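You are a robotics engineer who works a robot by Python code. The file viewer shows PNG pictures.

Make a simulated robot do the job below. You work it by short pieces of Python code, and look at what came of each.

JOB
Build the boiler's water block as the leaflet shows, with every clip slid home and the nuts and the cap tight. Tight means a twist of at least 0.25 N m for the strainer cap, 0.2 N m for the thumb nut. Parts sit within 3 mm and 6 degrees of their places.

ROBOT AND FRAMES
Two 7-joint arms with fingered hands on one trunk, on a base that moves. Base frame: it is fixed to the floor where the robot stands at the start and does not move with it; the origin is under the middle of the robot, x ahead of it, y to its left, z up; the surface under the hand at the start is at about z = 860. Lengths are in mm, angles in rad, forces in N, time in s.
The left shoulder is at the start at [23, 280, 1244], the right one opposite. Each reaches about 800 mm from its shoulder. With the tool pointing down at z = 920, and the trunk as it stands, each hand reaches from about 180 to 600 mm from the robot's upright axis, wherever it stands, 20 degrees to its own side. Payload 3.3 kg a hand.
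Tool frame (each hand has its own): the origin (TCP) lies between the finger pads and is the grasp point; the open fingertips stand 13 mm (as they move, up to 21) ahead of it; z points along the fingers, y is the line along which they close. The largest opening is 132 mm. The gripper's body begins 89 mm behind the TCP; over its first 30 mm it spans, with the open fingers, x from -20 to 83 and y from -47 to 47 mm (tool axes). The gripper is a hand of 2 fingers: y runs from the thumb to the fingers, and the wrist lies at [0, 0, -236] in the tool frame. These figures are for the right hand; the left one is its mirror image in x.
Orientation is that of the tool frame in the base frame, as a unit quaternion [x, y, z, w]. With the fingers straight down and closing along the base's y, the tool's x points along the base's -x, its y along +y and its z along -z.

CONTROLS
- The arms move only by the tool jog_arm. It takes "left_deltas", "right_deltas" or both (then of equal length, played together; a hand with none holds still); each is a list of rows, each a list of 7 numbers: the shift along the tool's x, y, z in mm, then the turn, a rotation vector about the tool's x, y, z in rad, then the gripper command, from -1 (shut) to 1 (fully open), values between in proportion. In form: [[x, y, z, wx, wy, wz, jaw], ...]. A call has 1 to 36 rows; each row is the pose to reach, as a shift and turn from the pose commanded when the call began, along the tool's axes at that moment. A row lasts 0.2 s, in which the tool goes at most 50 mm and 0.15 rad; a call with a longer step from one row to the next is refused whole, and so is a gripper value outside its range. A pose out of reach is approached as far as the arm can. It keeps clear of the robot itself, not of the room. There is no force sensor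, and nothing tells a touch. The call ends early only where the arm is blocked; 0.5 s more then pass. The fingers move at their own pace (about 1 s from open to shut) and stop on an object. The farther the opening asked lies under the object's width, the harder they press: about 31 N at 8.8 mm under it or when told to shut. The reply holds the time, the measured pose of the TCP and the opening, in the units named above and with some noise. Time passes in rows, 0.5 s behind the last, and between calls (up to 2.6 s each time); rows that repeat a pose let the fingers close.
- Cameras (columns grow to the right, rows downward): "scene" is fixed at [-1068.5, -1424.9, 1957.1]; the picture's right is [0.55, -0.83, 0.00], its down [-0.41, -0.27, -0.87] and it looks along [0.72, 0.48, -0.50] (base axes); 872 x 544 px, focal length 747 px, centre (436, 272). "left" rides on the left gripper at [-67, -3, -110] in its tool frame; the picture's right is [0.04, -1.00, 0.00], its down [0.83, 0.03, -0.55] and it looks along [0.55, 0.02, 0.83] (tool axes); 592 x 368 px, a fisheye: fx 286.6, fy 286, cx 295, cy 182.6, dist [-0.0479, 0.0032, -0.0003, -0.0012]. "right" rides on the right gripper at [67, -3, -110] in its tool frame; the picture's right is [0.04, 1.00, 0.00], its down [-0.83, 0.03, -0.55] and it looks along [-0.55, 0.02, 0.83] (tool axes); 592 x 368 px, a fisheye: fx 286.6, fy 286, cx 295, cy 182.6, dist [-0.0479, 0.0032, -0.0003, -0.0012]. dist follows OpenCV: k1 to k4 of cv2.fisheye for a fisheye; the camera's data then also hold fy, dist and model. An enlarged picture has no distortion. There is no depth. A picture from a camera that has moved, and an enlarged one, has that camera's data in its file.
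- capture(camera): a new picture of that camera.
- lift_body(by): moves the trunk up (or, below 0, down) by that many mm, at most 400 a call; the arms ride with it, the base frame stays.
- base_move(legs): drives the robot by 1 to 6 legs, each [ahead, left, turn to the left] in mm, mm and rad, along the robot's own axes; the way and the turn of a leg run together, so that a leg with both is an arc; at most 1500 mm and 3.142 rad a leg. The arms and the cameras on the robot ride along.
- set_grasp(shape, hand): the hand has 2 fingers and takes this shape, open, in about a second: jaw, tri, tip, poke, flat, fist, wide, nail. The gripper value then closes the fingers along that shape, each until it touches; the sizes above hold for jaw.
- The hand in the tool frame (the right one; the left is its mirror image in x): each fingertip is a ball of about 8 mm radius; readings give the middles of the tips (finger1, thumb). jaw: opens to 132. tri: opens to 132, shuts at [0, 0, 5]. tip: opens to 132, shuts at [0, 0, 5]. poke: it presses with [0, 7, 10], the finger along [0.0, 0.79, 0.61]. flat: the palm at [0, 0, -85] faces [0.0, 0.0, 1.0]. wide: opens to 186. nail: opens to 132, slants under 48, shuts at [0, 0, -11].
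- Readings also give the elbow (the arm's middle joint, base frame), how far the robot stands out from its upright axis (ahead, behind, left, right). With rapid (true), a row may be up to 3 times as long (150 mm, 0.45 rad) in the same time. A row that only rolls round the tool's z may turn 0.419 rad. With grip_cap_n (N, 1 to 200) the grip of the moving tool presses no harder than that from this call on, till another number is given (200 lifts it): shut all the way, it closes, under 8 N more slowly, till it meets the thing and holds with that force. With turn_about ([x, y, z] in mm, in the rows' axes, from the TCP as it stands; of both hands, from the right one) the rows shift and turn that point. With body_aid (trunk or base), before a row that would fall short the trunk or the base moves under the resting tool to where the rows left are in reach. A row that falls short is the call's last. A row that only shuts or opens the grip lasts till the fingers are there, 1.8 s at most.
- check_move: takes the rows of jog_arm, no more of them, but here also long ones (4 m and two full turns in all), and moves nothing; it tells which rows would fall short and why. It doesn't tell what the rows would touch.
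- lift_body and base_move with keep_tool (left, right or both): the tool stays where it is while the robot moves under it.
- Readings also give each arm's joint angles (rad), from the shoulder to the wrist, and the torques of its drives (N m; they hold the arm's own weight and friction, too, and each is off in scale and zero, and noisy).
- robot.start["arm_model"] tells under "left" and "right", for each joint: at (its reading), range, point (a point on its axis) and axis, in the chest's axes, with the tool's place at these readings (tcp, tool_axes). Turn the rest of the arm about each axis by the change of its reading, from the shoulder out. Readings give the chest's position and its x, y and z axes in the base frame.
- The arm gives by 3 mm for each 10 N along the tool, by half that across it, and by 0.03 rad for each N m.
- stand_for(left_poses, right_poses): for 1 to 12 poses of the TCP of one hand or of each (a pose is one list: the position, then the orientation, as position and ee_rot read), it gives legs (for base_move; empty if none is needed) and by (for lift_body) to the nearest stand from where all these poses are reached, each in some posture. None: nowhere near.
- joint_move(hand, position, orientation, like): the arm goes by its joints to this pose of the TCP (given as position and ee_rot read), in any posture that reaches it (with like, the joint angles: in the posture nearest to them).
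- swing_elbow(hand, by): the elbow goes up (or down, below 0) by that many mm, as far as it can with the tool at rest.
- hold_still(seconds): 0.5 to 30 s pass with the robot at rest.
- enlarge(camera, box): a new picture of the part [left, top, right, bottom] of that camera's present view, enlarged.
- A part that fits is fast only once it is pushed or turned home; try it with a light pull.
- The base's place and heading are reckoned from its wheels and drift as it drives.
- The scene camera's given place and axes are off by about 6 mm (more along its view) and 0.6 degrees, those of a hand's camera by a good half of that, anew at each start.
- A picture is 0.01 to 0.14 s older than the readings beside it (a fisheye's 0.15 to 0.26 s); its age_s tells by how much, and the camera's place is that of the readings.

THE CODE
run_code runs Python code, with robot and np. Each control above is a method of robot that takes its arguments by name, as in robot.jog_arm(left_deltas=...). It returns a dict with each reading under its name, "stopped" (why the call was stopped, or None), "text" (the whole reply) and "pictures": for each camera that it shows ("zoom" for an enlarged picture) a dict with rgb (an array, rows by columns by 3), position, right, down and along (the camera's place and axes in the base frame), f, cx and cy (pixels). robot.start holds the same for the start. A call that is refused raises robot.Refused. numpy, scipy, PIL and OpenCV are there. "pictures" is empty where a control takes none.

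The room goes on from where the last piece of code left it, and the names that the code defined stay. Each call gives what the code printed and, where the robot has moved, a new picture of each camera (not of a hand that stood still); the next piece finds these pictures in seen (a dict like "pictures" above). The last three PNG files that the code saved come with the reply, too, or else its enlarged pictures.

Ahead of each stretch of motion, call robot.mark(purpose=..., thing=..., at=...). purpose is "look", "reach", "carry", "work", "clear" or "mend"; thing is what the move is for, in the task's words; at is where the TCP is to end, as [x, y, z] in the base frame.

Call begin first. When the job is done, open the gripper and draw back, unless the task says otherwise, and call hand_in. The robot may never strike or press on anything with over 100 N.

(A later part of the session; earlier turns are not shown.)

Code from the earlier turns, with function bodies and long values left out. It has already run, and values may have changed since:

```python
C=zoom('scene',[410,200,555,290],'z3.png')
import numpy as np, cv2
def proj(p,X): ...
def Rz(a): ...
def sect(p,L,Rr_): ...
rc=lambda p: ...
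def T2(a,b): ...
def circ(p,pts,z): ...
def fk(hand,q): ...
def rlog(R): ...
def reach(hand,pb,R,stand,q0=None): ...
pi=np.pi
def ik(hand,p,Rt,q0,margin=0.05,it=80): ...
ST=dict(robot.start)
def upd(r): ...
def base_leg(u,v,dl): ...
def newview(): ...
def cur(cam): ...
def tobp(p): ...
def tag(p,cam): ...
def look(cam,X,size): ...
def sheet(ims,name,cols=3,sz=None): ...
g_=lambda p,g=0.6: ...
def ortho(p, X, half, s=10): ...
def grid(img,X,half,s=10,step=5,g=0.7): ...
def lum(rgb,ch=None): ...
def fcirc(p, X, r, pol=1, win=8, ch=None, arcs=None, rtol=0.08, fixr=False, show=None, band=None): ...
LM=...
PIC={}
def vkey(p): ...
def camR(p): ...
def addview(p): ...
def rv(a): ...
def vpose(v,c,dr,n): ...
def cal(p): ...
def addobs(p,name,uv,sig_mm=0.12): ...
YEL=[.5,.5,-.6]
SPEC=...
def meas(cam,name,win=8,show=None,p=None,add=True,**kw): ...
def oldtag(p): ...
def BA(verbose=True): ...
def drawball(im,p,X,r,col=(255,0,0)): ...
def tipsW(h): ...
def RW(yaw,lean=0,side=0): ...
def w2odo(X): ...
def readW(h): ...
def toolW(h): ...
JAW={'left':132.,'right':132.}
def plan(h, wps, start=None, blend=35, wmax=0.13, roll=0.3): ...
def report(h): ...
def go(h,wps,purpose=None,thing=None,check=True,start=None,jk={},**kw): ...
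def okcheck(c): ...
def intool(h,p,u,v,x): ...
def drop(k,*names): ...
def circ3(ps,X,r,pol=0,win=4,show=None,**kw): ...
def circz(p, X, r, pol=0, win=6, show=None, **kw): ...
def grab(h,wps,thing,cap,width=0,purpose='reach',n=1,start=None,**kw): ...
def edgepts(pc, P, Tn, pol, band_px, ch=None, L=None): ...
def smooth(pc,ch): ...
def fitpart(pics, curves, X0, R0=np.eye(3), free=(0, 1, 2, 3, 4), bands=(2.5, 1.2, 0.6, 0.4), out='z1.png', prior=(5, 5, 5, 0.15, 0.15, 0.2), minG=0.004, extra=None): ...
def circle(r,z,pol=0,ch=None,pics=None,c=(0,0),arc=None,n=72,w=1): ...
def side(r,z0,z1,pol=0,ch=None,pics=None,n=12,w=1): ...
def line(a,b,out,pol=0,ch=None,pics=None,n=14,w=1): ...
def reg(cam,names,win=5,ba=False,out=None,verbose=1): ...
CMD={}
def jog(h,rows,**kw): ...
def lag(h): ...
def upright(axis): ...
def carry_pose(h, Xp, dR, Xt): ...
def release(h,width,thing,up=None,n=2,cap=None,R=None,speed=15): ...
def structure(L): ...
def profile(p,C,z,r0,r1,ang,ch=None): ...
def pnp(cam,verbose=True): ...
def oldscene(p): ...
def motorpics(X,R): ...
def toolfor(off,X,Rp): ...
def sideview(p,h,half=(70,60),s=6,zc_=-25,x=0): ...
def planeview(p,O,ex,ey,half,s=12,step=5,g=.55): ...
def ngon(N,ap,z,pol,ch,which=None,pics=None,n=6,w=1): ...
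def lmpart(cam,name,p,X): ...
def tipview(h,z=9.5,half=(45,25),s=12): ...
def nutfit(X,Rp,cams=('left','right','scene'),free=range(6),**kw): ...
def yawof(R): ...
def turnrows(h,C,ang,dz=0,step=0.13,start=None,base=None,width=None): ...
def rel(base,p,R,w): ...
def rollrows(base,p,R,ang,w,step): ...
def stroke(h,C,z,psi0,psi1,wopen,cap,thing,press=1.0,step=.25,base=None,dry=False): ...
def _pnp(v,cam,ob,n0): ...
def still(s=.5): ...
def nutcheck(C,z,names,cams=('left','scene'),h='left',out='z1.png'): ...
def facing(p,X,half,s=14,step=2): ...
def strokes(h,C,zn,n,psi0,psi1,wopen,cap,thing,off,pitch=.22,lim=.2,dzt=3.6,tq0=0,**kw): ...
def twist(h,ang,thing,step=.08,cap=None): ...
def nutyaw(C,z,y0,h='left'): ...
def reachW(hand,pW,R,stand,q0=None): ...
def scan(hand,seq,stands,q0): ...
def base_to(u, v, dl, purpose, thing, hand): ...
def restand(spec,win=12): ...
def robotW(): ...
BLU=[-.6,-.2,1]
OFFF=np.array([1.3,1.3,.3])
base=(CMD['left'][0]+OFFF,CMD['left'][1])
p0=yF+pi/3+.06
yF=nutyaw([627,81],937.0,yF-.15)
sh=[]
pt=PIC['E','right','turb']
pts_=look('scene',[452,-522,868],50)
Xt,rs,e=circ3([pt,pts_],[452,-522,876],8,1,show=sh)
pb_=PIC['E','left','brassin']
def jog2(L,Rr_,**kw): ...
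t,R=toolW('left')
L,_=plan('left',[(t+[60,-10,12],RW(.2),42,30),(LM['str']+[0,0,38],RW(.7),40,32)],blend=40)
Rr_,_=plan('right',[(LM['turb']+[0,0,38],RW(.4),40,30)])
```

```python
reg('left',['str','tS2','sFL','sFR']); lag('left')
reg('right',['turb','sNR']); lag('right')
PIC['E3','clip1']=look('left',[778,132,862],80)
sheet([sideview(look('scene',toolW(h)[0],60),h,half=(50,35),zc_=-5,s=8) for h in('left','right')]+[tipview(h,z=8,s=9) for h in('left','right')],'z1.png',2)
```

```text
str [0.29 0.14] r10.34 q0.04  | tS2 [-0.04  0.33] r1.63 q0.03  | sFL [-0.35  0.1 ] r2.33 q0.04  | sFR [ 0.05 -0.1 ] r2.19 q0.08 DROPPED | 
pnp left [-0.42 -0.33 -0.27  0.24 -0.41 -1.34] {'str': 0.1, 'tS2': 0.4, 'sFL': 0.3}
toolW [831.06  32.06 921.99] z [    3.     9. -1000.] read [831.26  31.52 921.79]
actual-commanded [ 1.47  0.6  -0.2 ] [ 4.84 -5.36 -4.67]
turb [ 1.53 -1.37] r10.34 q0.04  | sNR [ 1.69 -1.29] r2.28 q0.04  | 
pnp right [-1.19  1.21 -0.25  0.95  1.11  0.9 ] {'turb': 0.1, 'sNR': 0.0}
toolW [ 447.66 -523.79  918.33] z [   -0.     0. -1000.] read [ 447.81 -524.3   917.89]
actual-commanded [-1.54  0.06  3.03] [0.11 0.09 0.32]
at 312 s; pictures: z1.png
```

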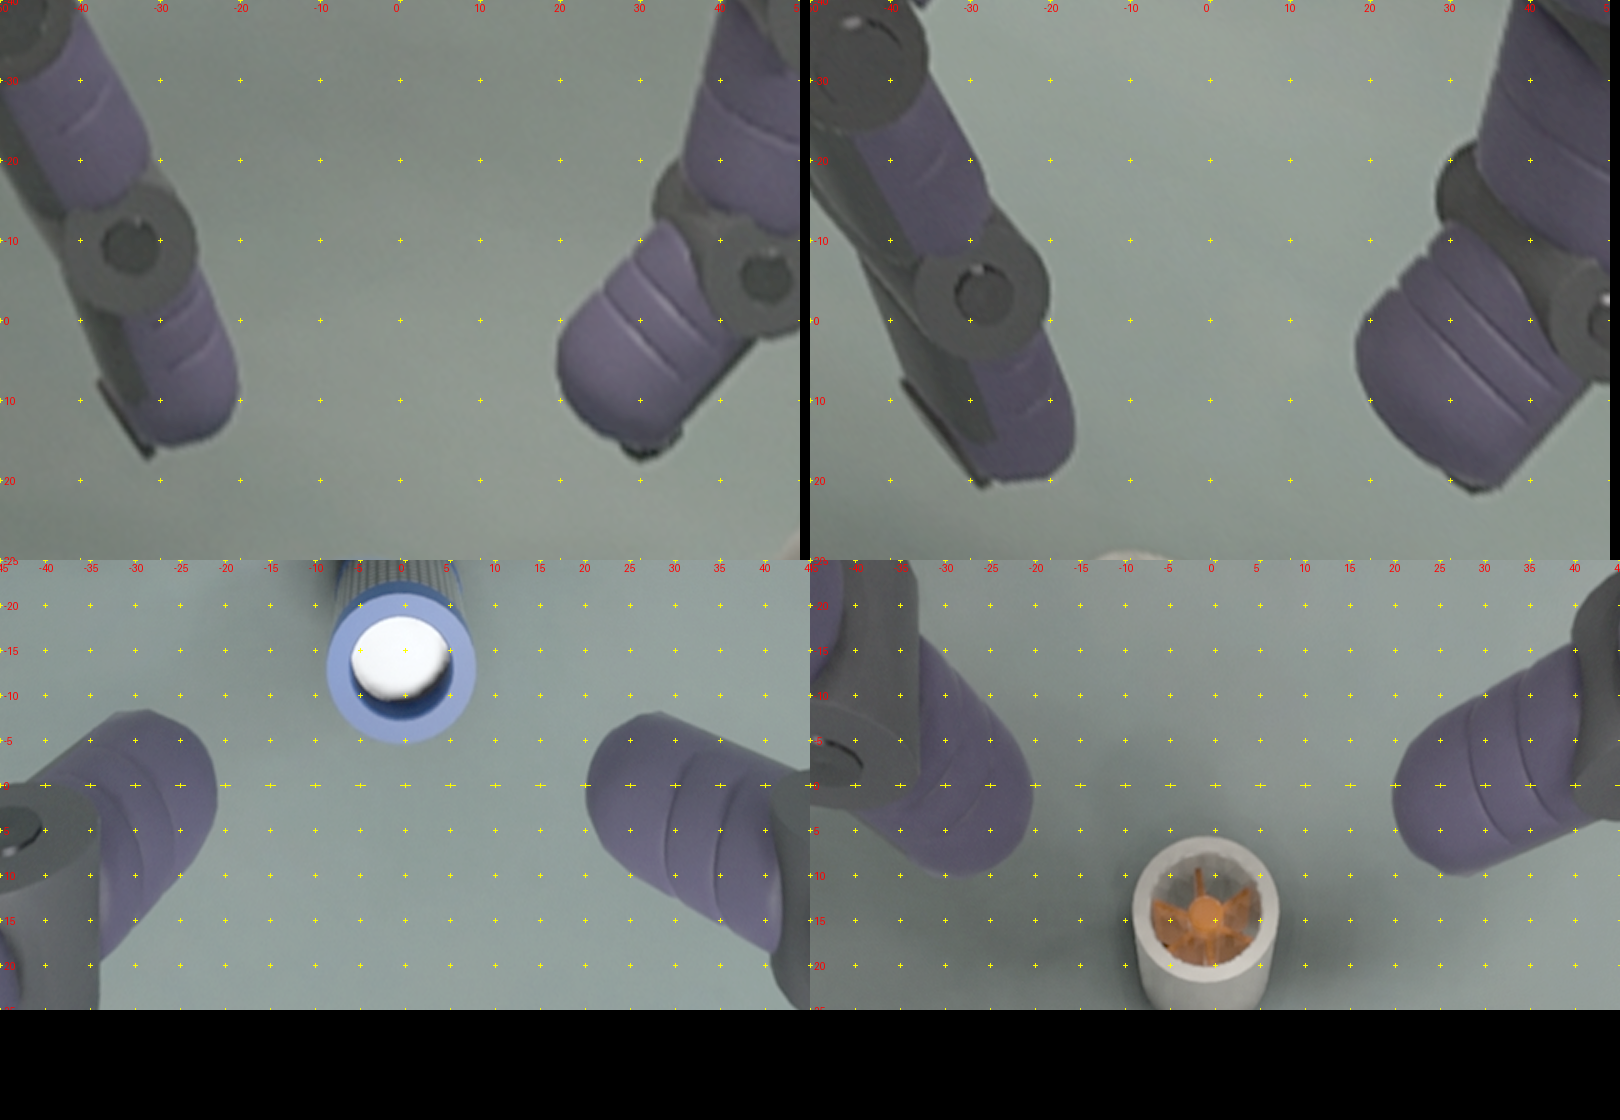

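```python
def grabrows(h,wps,width=0,**kw):
    rows,poses=plan(h,wps,**kw); return rows+[list(rows[-1]),rows[-1][:6]+[width/66-1]]
RtL=RW(.7); RtR=RW(.4)
L,_=plan('left',[(LM['str']+[0,0,3.0]-RtL@[0,-.3,0],RtL,34,12)]); Rr_,_=plan('right',[(LM['turb']+[0,0,4.8]-RtR@[.6,-.3,0],RtR,34,12)])
n=max(len(L),len(Rr_))+1; L=L+[L[-1]]*(n-len(L)); Rr_=Rr_+[Rr_[-1]]*(n-len(Rr_)); L=L+[L[-1][:6]+[-1]]; Rr_=Rr_+[Rr_[-1][:6]+[-1]]
robot.mark(purpose='reach',thing='flow turbine and strainer',at=[float(x) for x in w2odo(LM['turb']+[0,0,4.8])])
jog2(L,Rr_,grip_cap_n=9); still()
TURC=[circle(10.33,0,-1,arc='far'),circle(7.9,0,1),circle(10.33,-19.7,0,arc='near'),side(10.33,-18,-12)]
STRC=[circle(10.33,0,-1,BLU,arc='far'),circle(6.98,0,0),circle(10.33,-27.5,-1,BLU,arc='near'),circle(10.33,-5,0,BLU,arc='near')]
reg('left',['tS2','sFL']); reg('right',['sNR'])
Xs_,Rs_=fitpart([look('left',LM['str']-[0,0,12],50),look('scene',LM['str'],50)],STRC,LM['str'],out='z1.png')
Xt_,Rt_=fitpart([look('right',LM['turb']-[0,0,8],50),look('scene',LM['turb'],50)],TURC,LM['turb'],out='z2.png')
for h,X,Rp in(('left',Xs_,Rs_),('right',Xt_,Rt_)):
    t,R=toolW(h); print(h,R.T@(X-t),R.T@Rp[:,2])
```

```text
left at [830.37  33.81 888.99] yaw 0.698 z axis [   -3.     0. -1000.] width 16.7 tips [[0.4, 13.7, 5.4], [0.3, -15.7, 4.2]] q [1.593, 0.524, -2.072, 1.232, -1.103, 0.171, -1.171] tq [14.46, -0.35, 5.11, -1.45, 0.01, -0.06, -0.01] t 315.2
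right at [ 449.11 -524.65  881.19] yaw 0.400 z axis [    1.    -2. -1000.] width 15.2 tips [[-0.7, 15.7, 5.7], [0.3, -15.4, 3.8]] q [1.679, 0.686, -2.225, 1.557, -0.977, 0.08, -0.052] tq [13.68, -0.65, 3.96, -0.87, -0.02, -0.05, 0.02] t 315.2
tS2 [0.9  0.44] r1.61 q0.03  | sFL [0.41 0.21] r2.32 q0.04  | 
pnp left [-1.56 -0.11 -0.4  -0.12 -0.37 -0.83] {'tS2': 0.2, 'sFL': 0.2}
toolW [830.27  33.78 889.08] z [   -3.     1. -1000.] read [830.46  33.86 888.99]
sNR [ 0.79 -2.32] r2.22 q0.05  | 
pnp right [-0.01  0.22  0.33  0.96 -0.27  4.59] {'sNR': 0.0}
toolW [ 450.09 -522.9   881.7 ] z [    0.    -2. -1000.] read [ 449.16 -524.73  881.19]
part at [831.21  32.79 886.39] axis [  11.   14. 1000.] yaw -0.000 sd [0.03 0.03 0.05 1.31 1.23] n 332 med res 0.72
part at [ 449.52 -523.06  878.7 ] axis [ -14.    7. 1000.] yaw 0.000 sd [0.04 0.03 0.08 1.48 1.68] n 270 med res 0.47
left [-0.09 -1.37  2.69] [-0.02  0.01 -1.  ]
right [0.58 0.08 3.  ] [ 0.01  0.01 -1.  ]
at 316 s; pictures: scene, right, left, z1.png, z2.png
```

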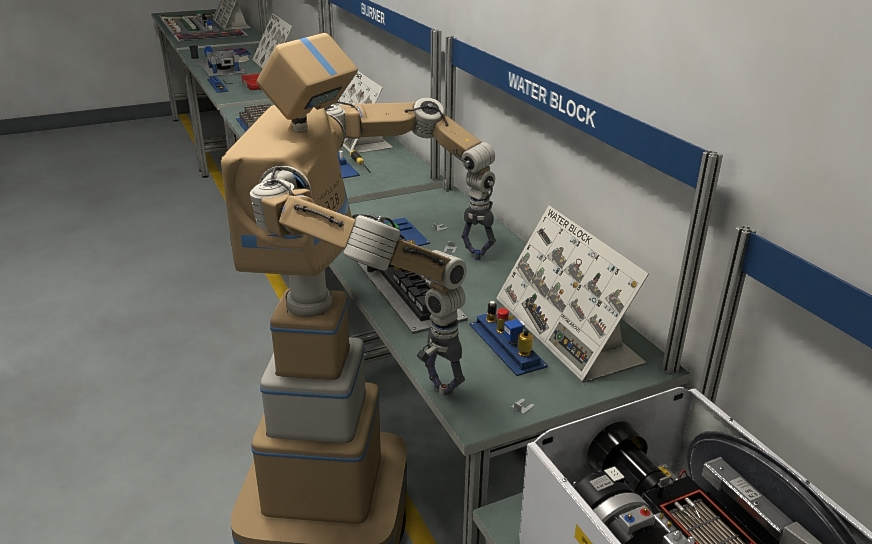

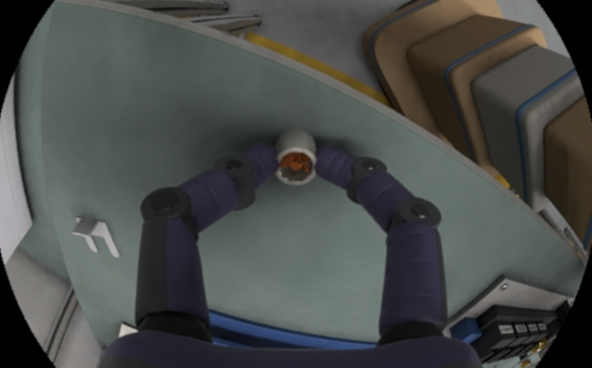

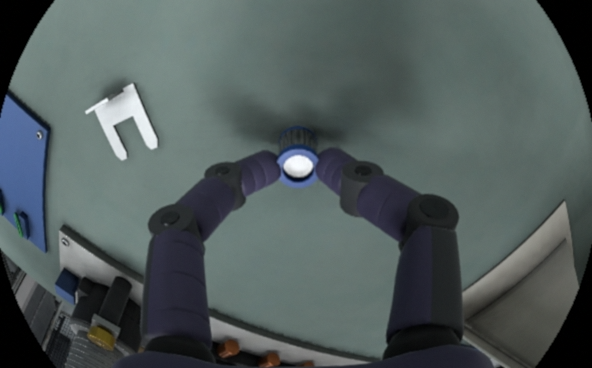

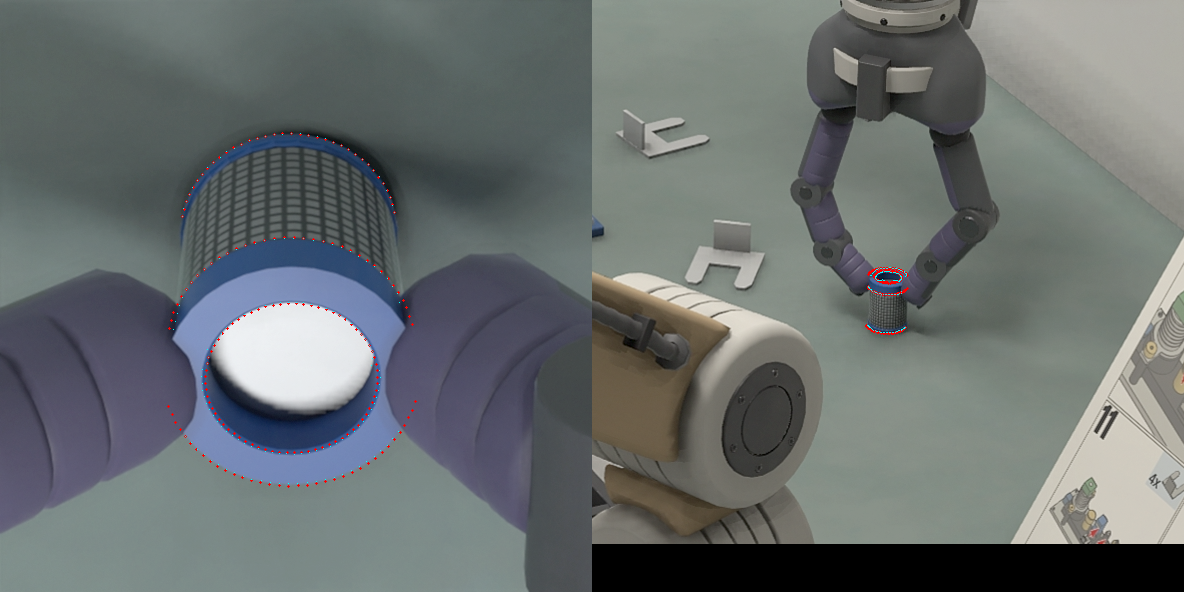

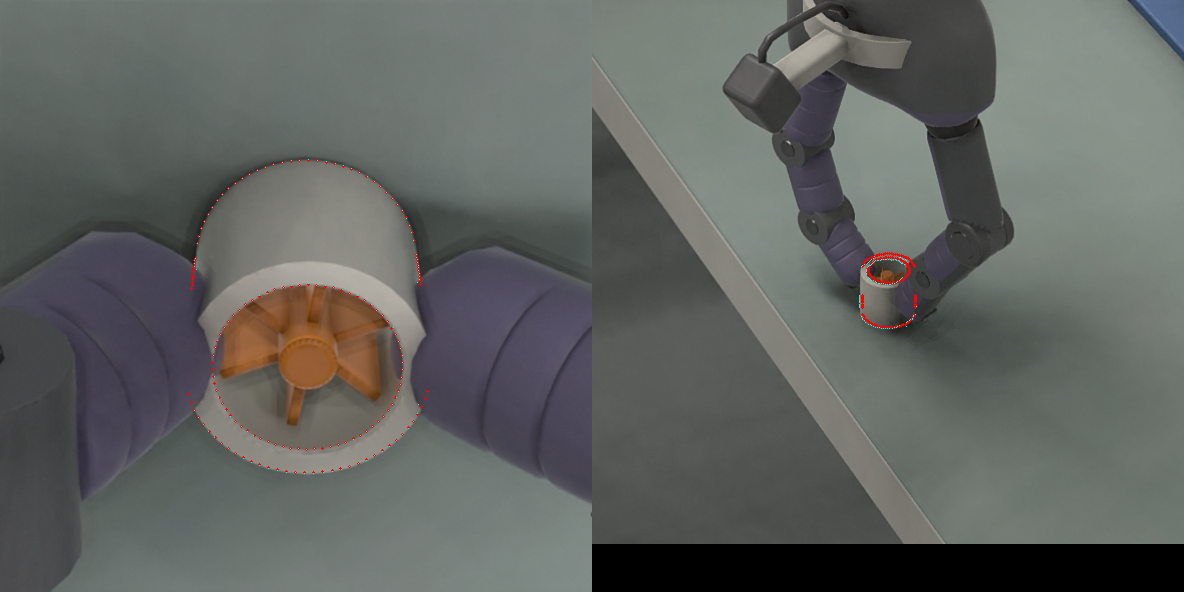

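```python
INH={}
for h,X,Rp in(('left',Xs_,Rs_),('right',Xt_,Rt_)):
    t,R=toolW(h); INH[h]=(R.T@(X-t),R.T@Rp)
sW=robotW()
def r2w(x,y,z,s=None):
    s=s or robotW(); return Rz(s[2])@[x,y,0]+[s[0],s[1],z]
t,R=toolW('left'); L,_=plan('left',[(t+[0,0,12],R,None,8),(t+[-6,-3,60],R,None,25),(r2w(470,240,985),RW(.85),None,30)],blend=[4,30])
t,R=toolW('right'); Rr_,_=plan('right',[(t+[0,0,12],R,None,8),(t+[2,12,70],R,None,25),(r2w(345,-190,990),RW(.6),None,35)],blend=[4,40])
robot.mark(purpose='carry',thing='flow turbine',at=[float(x) for x in w2odo(r2w(345,-190,990))])
jog2(L,Rr_)
base_to(230,6,0,'carry','flow turbine','right')
```

```text
left at [796.73 -44.35 986.69] yaw 0.857 z axis [   -2.    -4. -1000.] width 15.8 tips [[0.4, 13.7, 5.4], [-0.7, -17.1, 4.4]] q [1.792, 0.358, -1.993, 1.304, -1.281, 0.281, -0.817] tq [14.22, -0.48, 5.16, -2.06, -0.01, -0.05, -0.02] t 318.3
right at [ 476.33 -355.14  989.89] yaw 0.590 z axis [    2.    -3. -1000.] width 15.2 tips [[-0.7, 15.7, 5.7], [0.3, -15.4, 3.8]] q [1.895, 0.415, -1.979, 2.012, -1.203, 0.138, 0.45] tq [12.47, -0.45, 4.46, -1.17, 0.05, -0.06, 0.05] t 318.3
leg [-45.08  12.16   0.52] robot at [234.37   8.19   0.  ] heading 0.009294165367484782 chest 1289.5
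left at [698.18 247.13 986.  ] yaw 1.386 z axis [    2.    -4. -1000.] width 15.7 tips [[0.4, 13.7, 5.4], [0.4, -15.4, 4.1]] q [1.792, 0.358, -1.993, 1.304, -1.281, 0.283, -0.817] tq [14.09, -1.25, 5.05, -1.75, 0.04, -0.06, -0.04] t 320.7
right at [ 578.   -183.64  990.  ] yaw 1.119 z axis [    3.    -3. -1000.] width 15.2 tips [[-0.7, 15.7, 5.7], [0.3, -15.4, 3.8]] q [1.895, 0.417, -1.979, 2.011, -1.203, 0.138, 0.449] tq [12.93, -0.12, 4.39, -1.25, -0.01, -0.04, -0.01] t 320.7
at 321 s; pictures: scene, right, left
```

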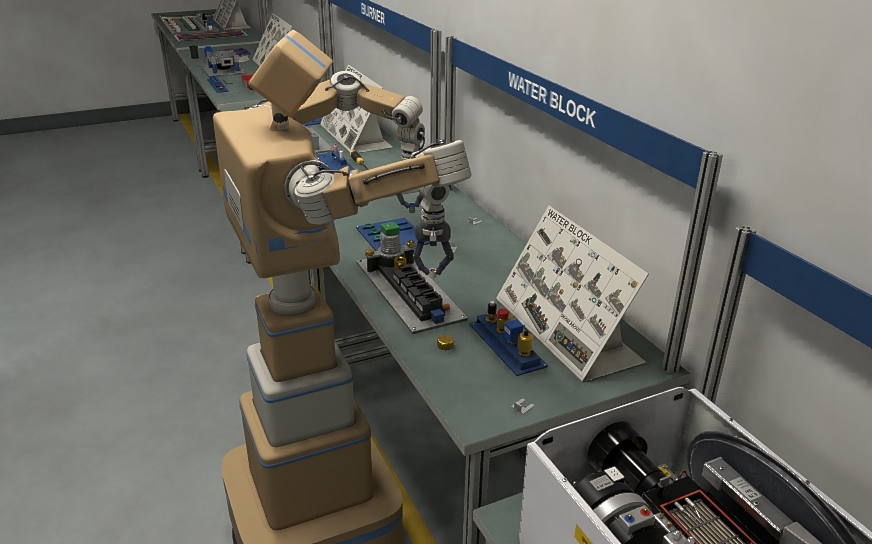

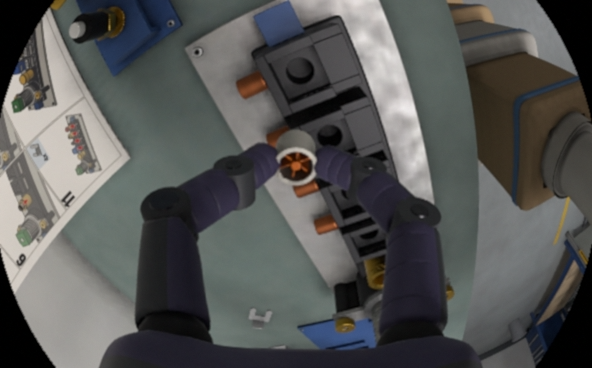

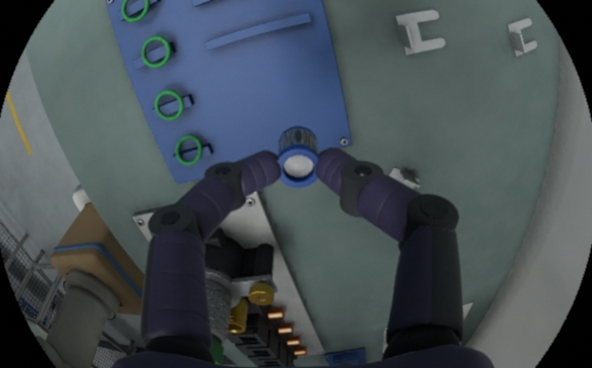

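```python
restand({'left':['sNL','sFL','tS2','g3'],'right':['sFR','rS1','b4','b3']})
for nme,X,sz in (('clip2',[812,268,862],80),('clip3',[943,270,862],80),('g1',[599,226,870],45),('g2',[596.4,269.2,873],45)): PIC['F',nme]=look('left',X,sz)
t,R=toolW('right'); X=t+R@INH['right'][0]
Xt_,Rt_=fitpart([look('right',X-[0,0,8],50),look('scene',X,50)],TURC,X,R@INH['right'][1]@Rz(0),out='z2.png'); INH['right']=(R.T@(Xt_-t),R.T@Rt_); print(INH['right'][0],INH['right'][1][:,2])
def holdpose(h,X,psi,level=1.):
    # tool pose with yaw psi that holds the part upright with its origin at X
    R=RW(psi); a=R@INH[h][1][:,2]; R=rv(rlog(upright(a))*level)@R; return np.array(X,float)-R@INH[h][0],R
pT_,RT_=holdpose('right',[561,6,953],np.radians(75))
rows,_=plan('right',[(pT_+[0,-25,16],RT_,None,35),(pT_,RT_,None,10)],blend=15); print(robot.check_move(right_deltas=rows)['text'])
```

```text
left sNL [-0.33  2.98] r2.34 q0.00  | left sFL [-0.91  4.57] r2.33 q0.00  | left tS2 [-1.72  5.6 ] r1.64 q0.00  | left g3 [-2.69  3.73] r14.17 q0.08 DROPPED | right sFR [3.96 2.71] r2.39 q0.00  | right rS1 [4.3  2.73] r1.65 q0.00  | right b4 [3.41 2.07] r9.65 q0.05  | right b3 [2.84 2.19] r9.64 q0.05  | 
drift [-1.27  0.22 12.12  0.  ] rms 0.33
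pnp left [ 0.01 -0.56  0.46 -1.13  0.76  0.79] {'sNL': 0.1, 'sFL': 0.1, 'tS2': 0.1}
pnp right [ 0.12  0.27 -0.37  0.05 -0.17  2.85] {'sFR': 0.2, 'rS1': 0.2, 'b4': 0.2, 'b3': 0.2}
part at [ 575.42 -186.12  986.96] axis [ -14.    4. 1000.] yaw 0.704 sd [0.02 0.04 0.07 1.65 1.44] n 306 med res 0.34
[0.37 0.07 3.02] [ 0.    0.01 -1.  ]
every row is in reach
right fingertips at the last pose, as now bent (base frame): [[469.0, -282.0, 950.0], [489.0, -304.0, 951.0]]
at 321 s; pictures: scene, z1.png, z2.png
```

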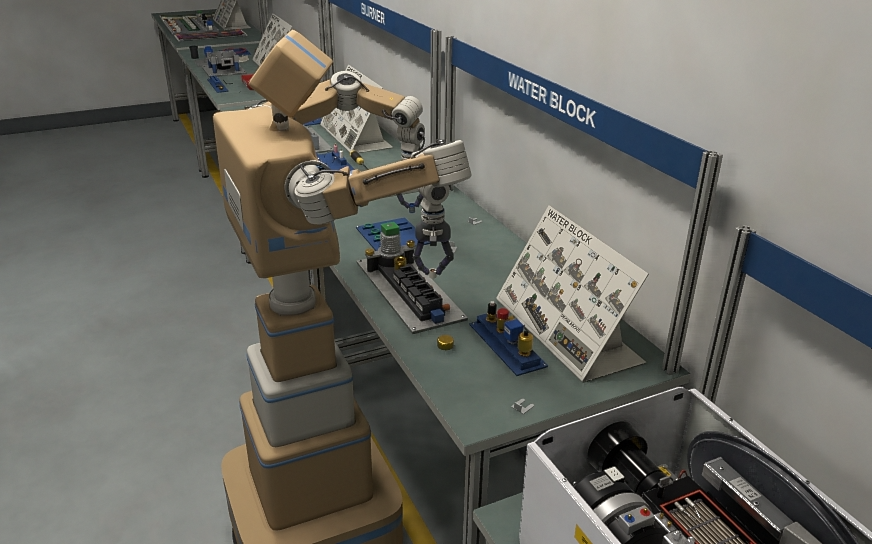

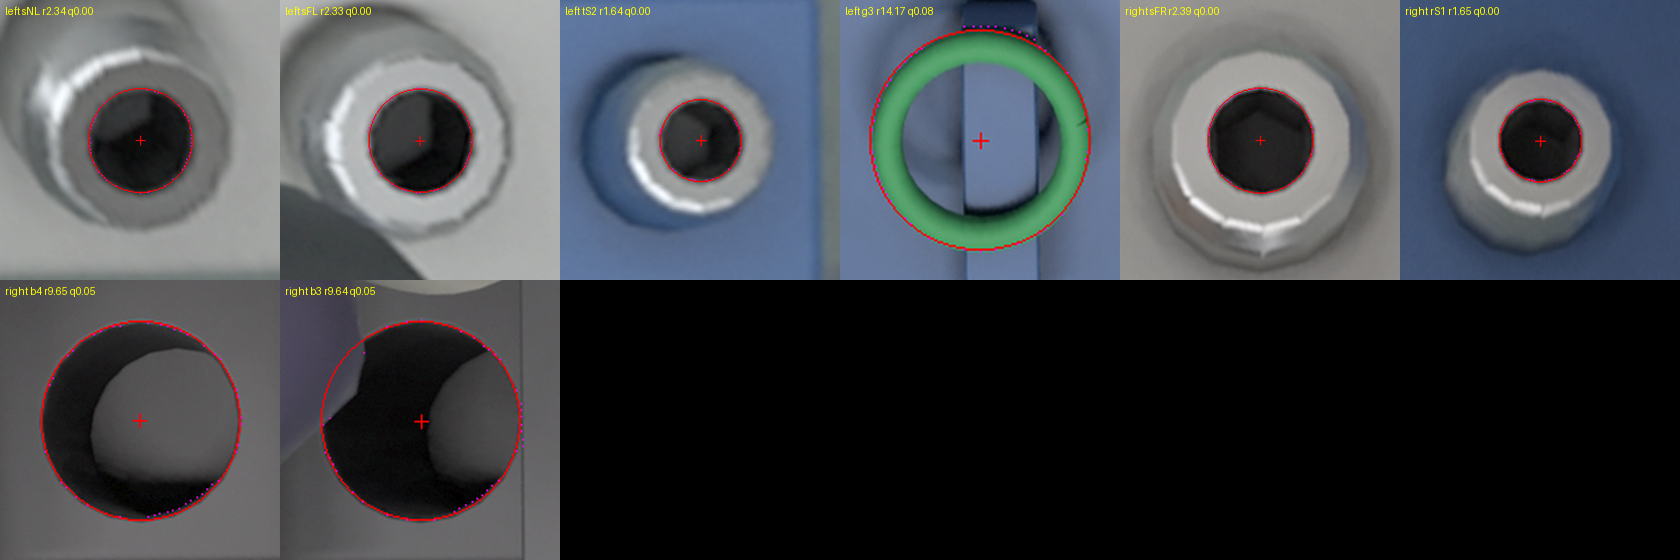

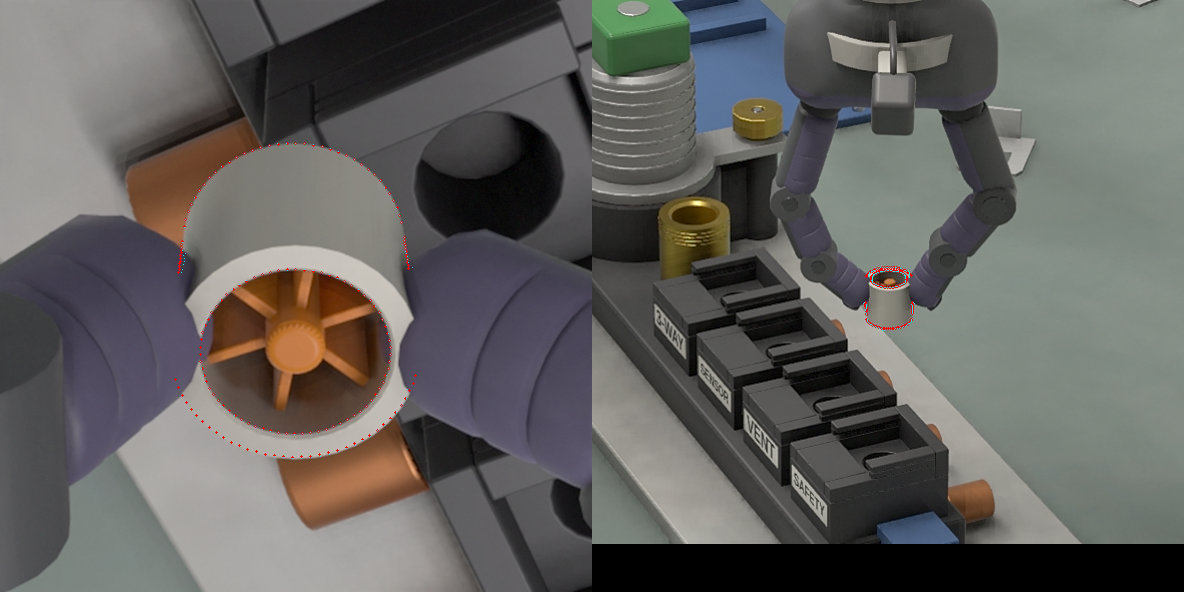

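```python
go('right',[(pT_+[0,-25,16],RT_,None,35),(pT_,RT_,None,10)],'carry','flow turbine',blend=15); still()
def partnow(h,curves,dz,size=50,cams=None,out='z1.png',**kw):
    t,R=toolW(h); X=t+R@INH[h][0]; Rp=R@INH[h][1]
    X,Rp=fitpart([look(c,X-Rp@[0,0,dz],size) for c in (cams or (h,'scene'))],curves,X,Rp,out=out,**kw); INH[h]=(R.T@(X-t),R.T@Rp); print('in hand',INH[h][0],INH[h][1][:,2]); return X,Rp
reg('right',['b1','b2','sFL','sNL']); lag('right')
Xt_,Rt_=partnow('right',TURC,8)
```

```text
10 rows; aim [561.2    6.34 956.02]
right at [560.68   5.96 955.7 ] yaw 1.303 z axis [   -9.     2. -1000.] width 15.1 tips [[-0.7, 15.7, 5.7], [0.3, -15.4, 3.8]] q [1.763, -0.222, -1.944, 1.499, -1.164, 0.213, 0.419] tq [12.58, 1.69, 4.21, -0.98, -0.01, -0.09, 0.04] t 323.6
b1 [0.16 1.05] r9.58 q0.06  | b2 [ 2.82 -5.18] r9.11 q0.49 DROPPED | sFL [ 0.17 -0.11] r2.40 q0.03  | sNL [-4.88  3.76] r2.06 q0.16 DROPPED | 
pnp right [-0.28 -1.24  0.74  0.76 -0.45  1.91] {'b1': 0.1, 'sFL': 0.1}
toolW [561.16   5.59 955.42] z [   -8.     3. -1000.] read [560.62   6.05 955.7 ]
actual-commanded [-0.04 -0.75 -0.6 ] [ 3.41 -4.59 -3.06]
part at [561.03   5.1  952.68] axis [  -5.   -4. 1000.] yaw 0.901 sd [0.02 0.04 0.07 1.65 1.44] n 314 med res 0.36
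in hand [ 0.51 -0.03  2.73] [ 0.    0.01 -1.  ]
at 324 s; pictures: scene, right, z1.png
```

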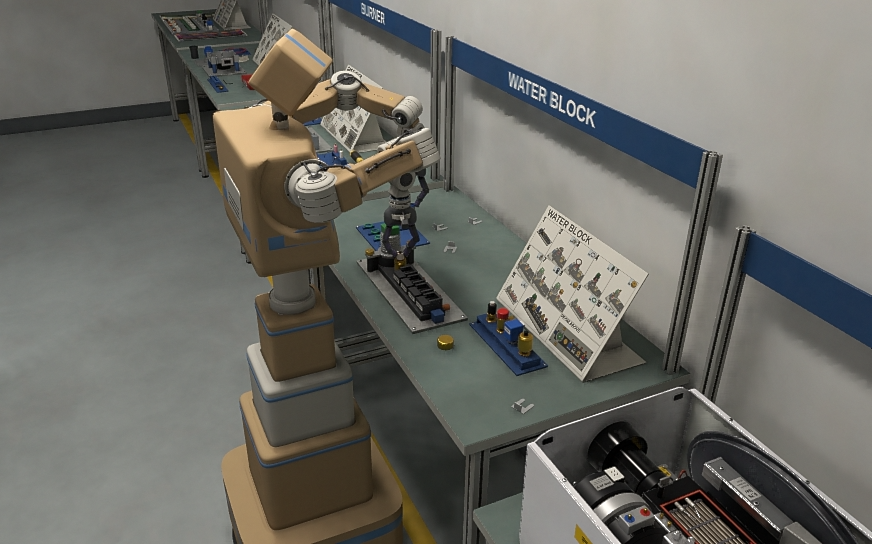

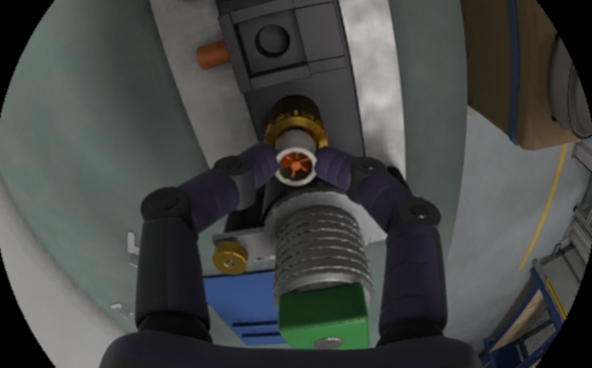

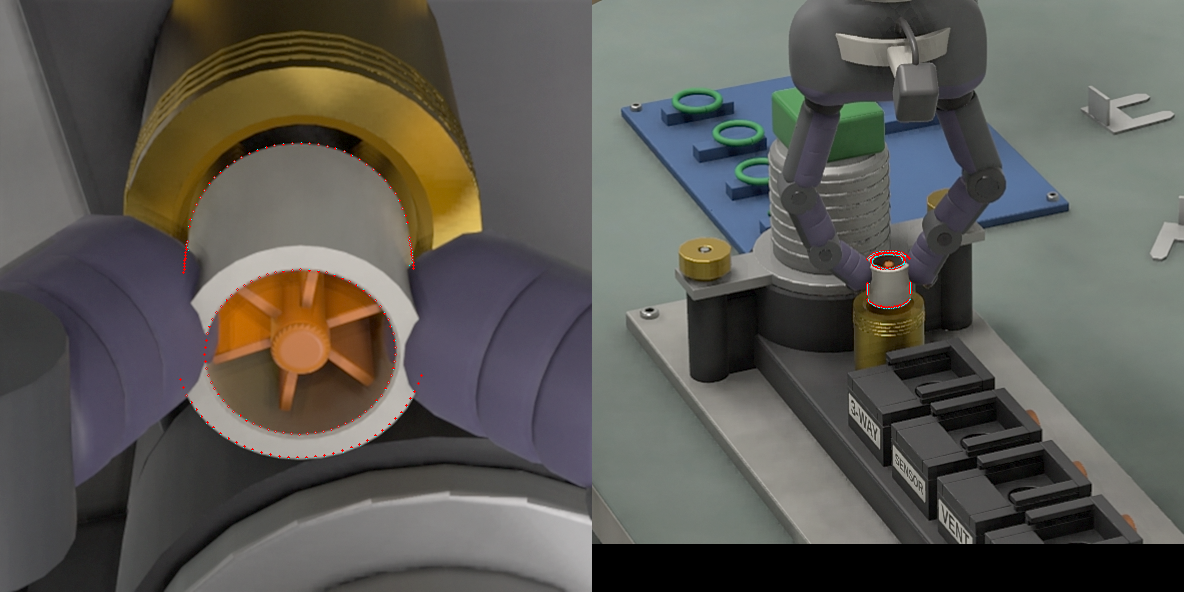

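```python
p1,R1=carry_pose('right',Xt_,np.eye(3),[561,6,950.5]); p2,_=carry_pose('right',Xt_,np.eye(3),[561,6,943])
go('right',[(p1,R1,None,2),(p2,R1,None,2.5)],'carry','flow turbine',blend=.5); still()
reg('right',['b1','sFL']); lag('right')
Xt_,Rt_=partnow('right',TURC[:2]+[side(10.33,-12,-8)],8)
```

```text
7 rows; aim [561.13   6.49 945.73]
right at [560.78   7.68 946.2 ] yaw 1.303 z axis [  -10.     3. -1000.] width 15.3 tips [[-0.7, 15.7, 5.7], [0.3, -15.4, 3.8]] q [1.74, -0.234, -1.962, 1.477, -1.154, 0.201, 0.41] tq [12.73, 0.87, 4.17, -0.72, 0.01, -0.06, 0.02] t 325.6
b1 [-0.22  0.23] r9.63 q0.05  | sFL [0.59 1.79] r2.30 q0.23 DROPPED | 
pnp right [ 0.19 -0.2   0.   -0.16 -0.15 -0.82] {'b1': 0.0}
toolW [561.45   7.32 946.1 ] z [   -9.     2. -1000.] read [560.78   7.68 946.2 ]
actual-commanded [ 0.34  0.12 -0.23] [ 2.42 -3.34 -5.23]
part at [561.49   7.01 943.05] axis [ -12.  -18. 1000.] yaw 0.899 sd [0.02 0.06 0.11 3.93 3.68] n 247 med res 0.47
in hand [ 0.29 -0.14  3.05] [ 0.02  0.02 -1.  ]
at 326 s; pictures: scene, right, z1.png
```

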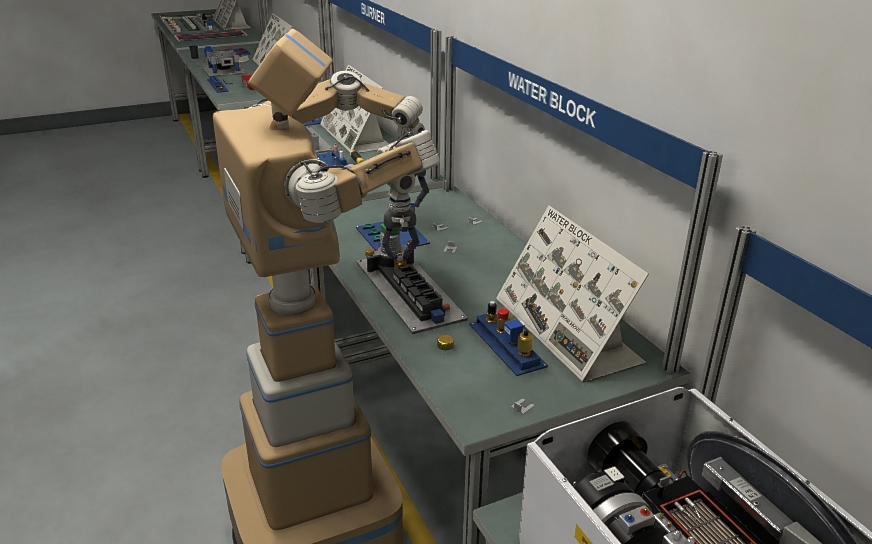

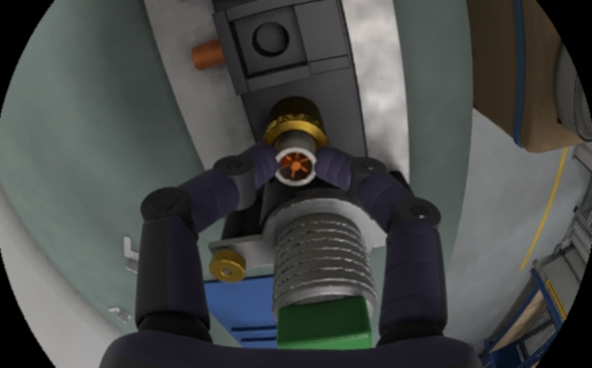

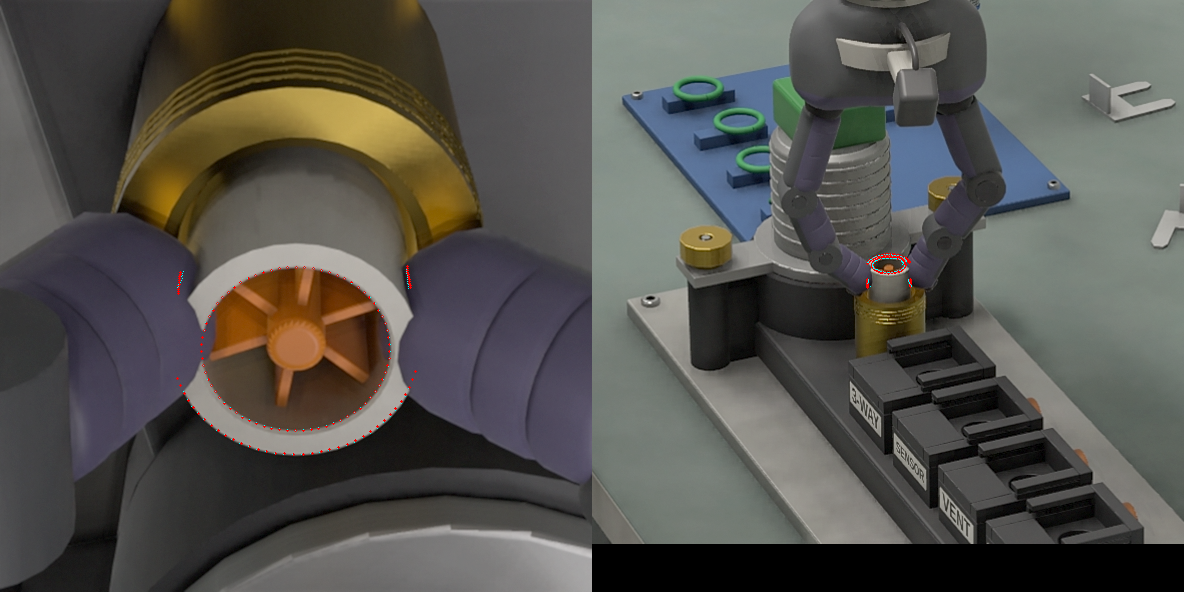

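```python
release('right',34,'flow turbine',n=1); still()
reg('right',['b1','brass']); p=look('right',[561,6,915],50)
sh=[]; print(circz(p,[561,6,904],7.9,1,show=sh,win=3,arcs=[(20,160)]))
sheet([g_(p),sh[0].resize((592,592))],'z1.png')
```

```text
right at [561.39   6.89 945.5 ] yaw 1.303 z axis [  -10.     3. -1000.] width 34.3 tips [[-0.1, 25.6, 5.0], [-0.7, -25.7, 4.8]] q [1.738, -0.23, -1.962, 1.478, -1.152, 0.199, 0.408] tq [12.62, 1.3, 4.19, -1.28, -0.03, -0.03, 0.06] t 327.4
b1 [-0.82 -0.85] r9.61 q0.06  | brass [-0.72 -0.83] r17.02 q0.05  | 
pnp right [ 0.74  0.74 -0.04  0.57 -0.59  1.41] {'b1': 0.1, 'brass': 0.0}
toolW [561.79   7.38 944.93] z [   -8.     1. -1000.] read [560.73   5.88 944.7 ]
(np.float64(907.15), np.float64(7.83), array([-0.21,  0.04]))
at 328 s; pictures: scene, right, z1.png
```

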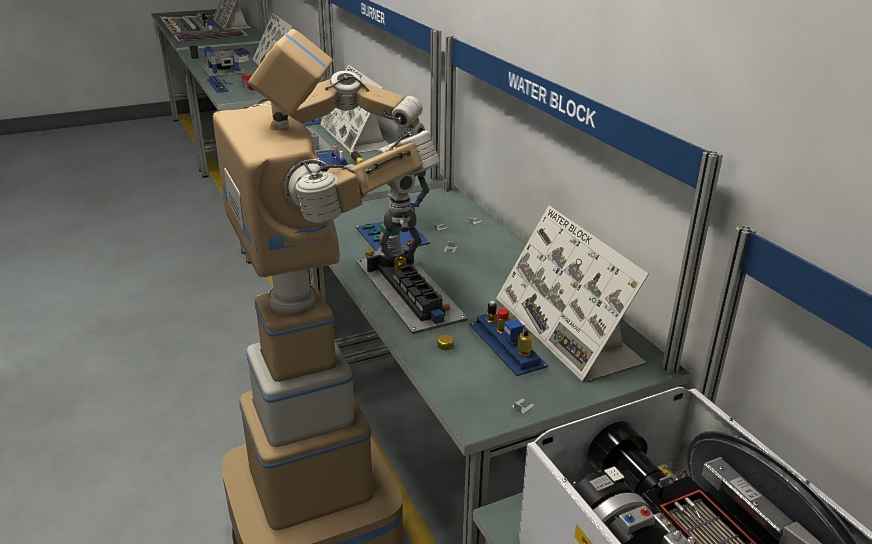

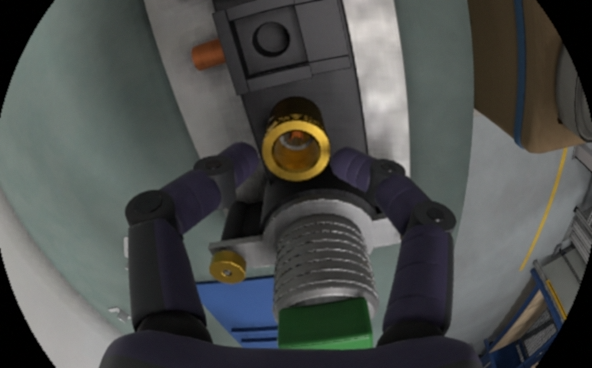

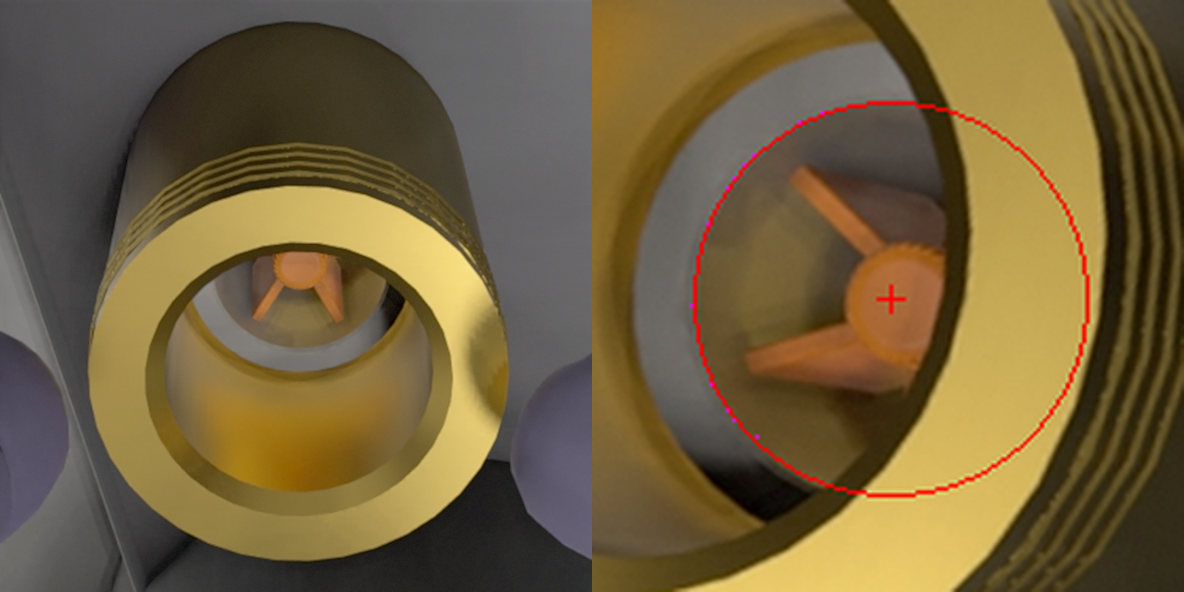

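```python
pcap=PIC['E','right','cap']; pcs=look('scene',[539,-347,868],60)
grid(ortho(cal(pcap),[537,-350,876],26,14),[537,-350,876],26,14,step=2).save('z2.png')
for ap,zc1 in((20.3,-1),):
  for y in(0,.17,.35):
    CAPC=[ngon(12,ap,zc1,-1,YEL,'far'),ngon(12,ap,-18.4,-1,YEL,'near')]
    Xc,Rc=fitpart([pcap,pcs],CAPC,[537,-350,876],Rz(y),free=(0,1,2,5),bands=(3,2,1,.6,.4))
```

```text
part at [ 535.92 -350.87  877.25] axis [   0.    0. 1000.] yaw -0.151 sd [0.04 0.03 0.11 7.37] n 144 med res 0.46
part at [ 535.91 -350.87  877.26] axis [   0.    0. 1000.] yaw 0.372 sd [0.04 0.03 0.11 7.34] n 144 med res 0.45
part at [ 535.92 -350.87  877.25] axis [   0.    0. 1000.] yaw 0.373 sd [0.04 0.03 0.11 7.38] n 144 med res 0.45
at 328 s; pictures: z2.png, z1.png
```

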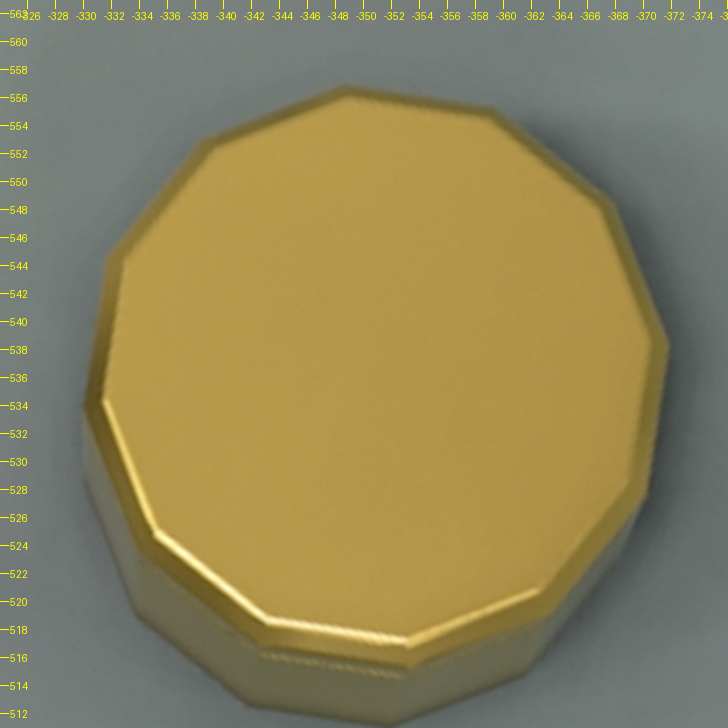

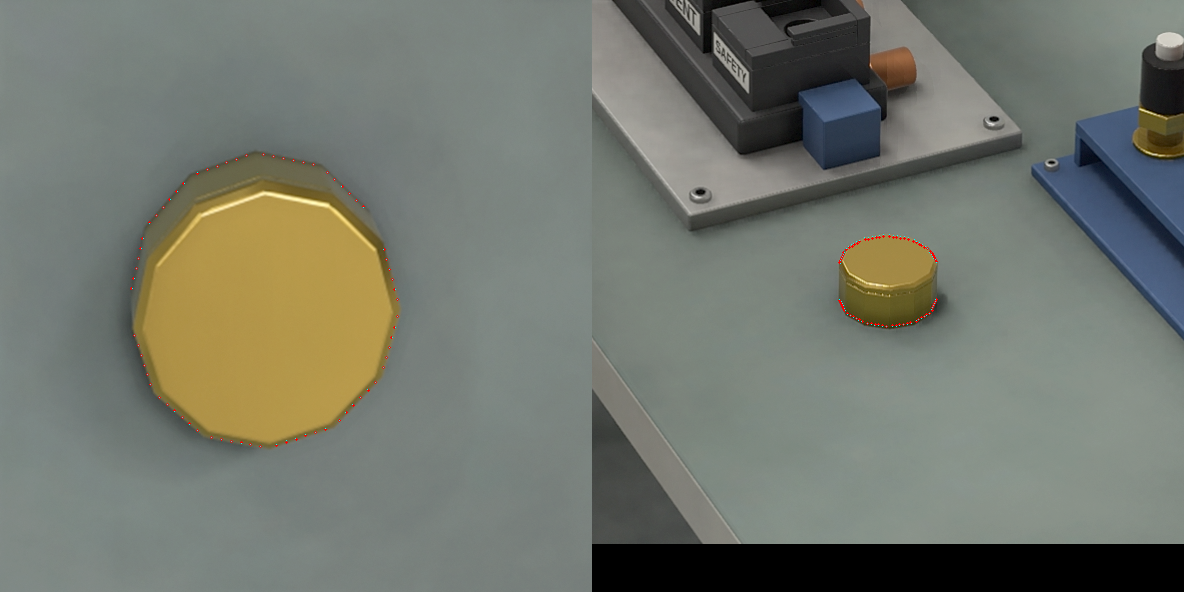

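```python
LM['cap']=Xc.copy(); PSC=.372+pi/2
t,R=toolW('right'); Rr_,_=plan('right',[(t+[0,-6,22],R,40,15),([540,-300,955],RW(PSC-.1),60,42),(Xc+[0,0,40],RW(PSC),62,20)],blend=[12,40])
pS,RS=holdpose('left',[561,6,961],np.radians(90))
L,_=plan('left',[([690,60,985],RW(np.radians(86)),None,25),(pS+[40,-2,14],RS,None,25),(pS,RS,None,10)],blend=[70,25])
print(len(L),len(Rr_))
robot.mark(purpose='carry',thing='strainer',at=[float(x) for x in w2odo(pS)])
jog2(L,Rr_); still()
```

```text
18 14
left at [558.87   4.7  964.1 ] yaw 1.574 z axis [   -7.    13. -1000.] width 15.7 tips [[0.4, 13.7, 5.4], [0.4, -15.4, 4.1]] q [1.784, -0.22, -1.913, 1.503, -1.208, 0.232, 0.166] tq [11.03, 0.94, 5.1, -1.72, -0.01, -0.06, 0.01] t 332.7
right at [ 534.74 -352.79  918.4 ] yaw 1.939 z axis [   -6.    -0. -1000.] width 60.9 tips [[0.4, 38.2, 4.7], [0.2, -39.6, 5.5]] q [1.785, 0.969, -2.159, 2.098, -1.152, -0.103, -0.873] tq [9.82, -1.52, 3.98, -0.13, 0.02, -0.05, -0.02] t 332.7
at 333 s; pictures: scene, right, left
```

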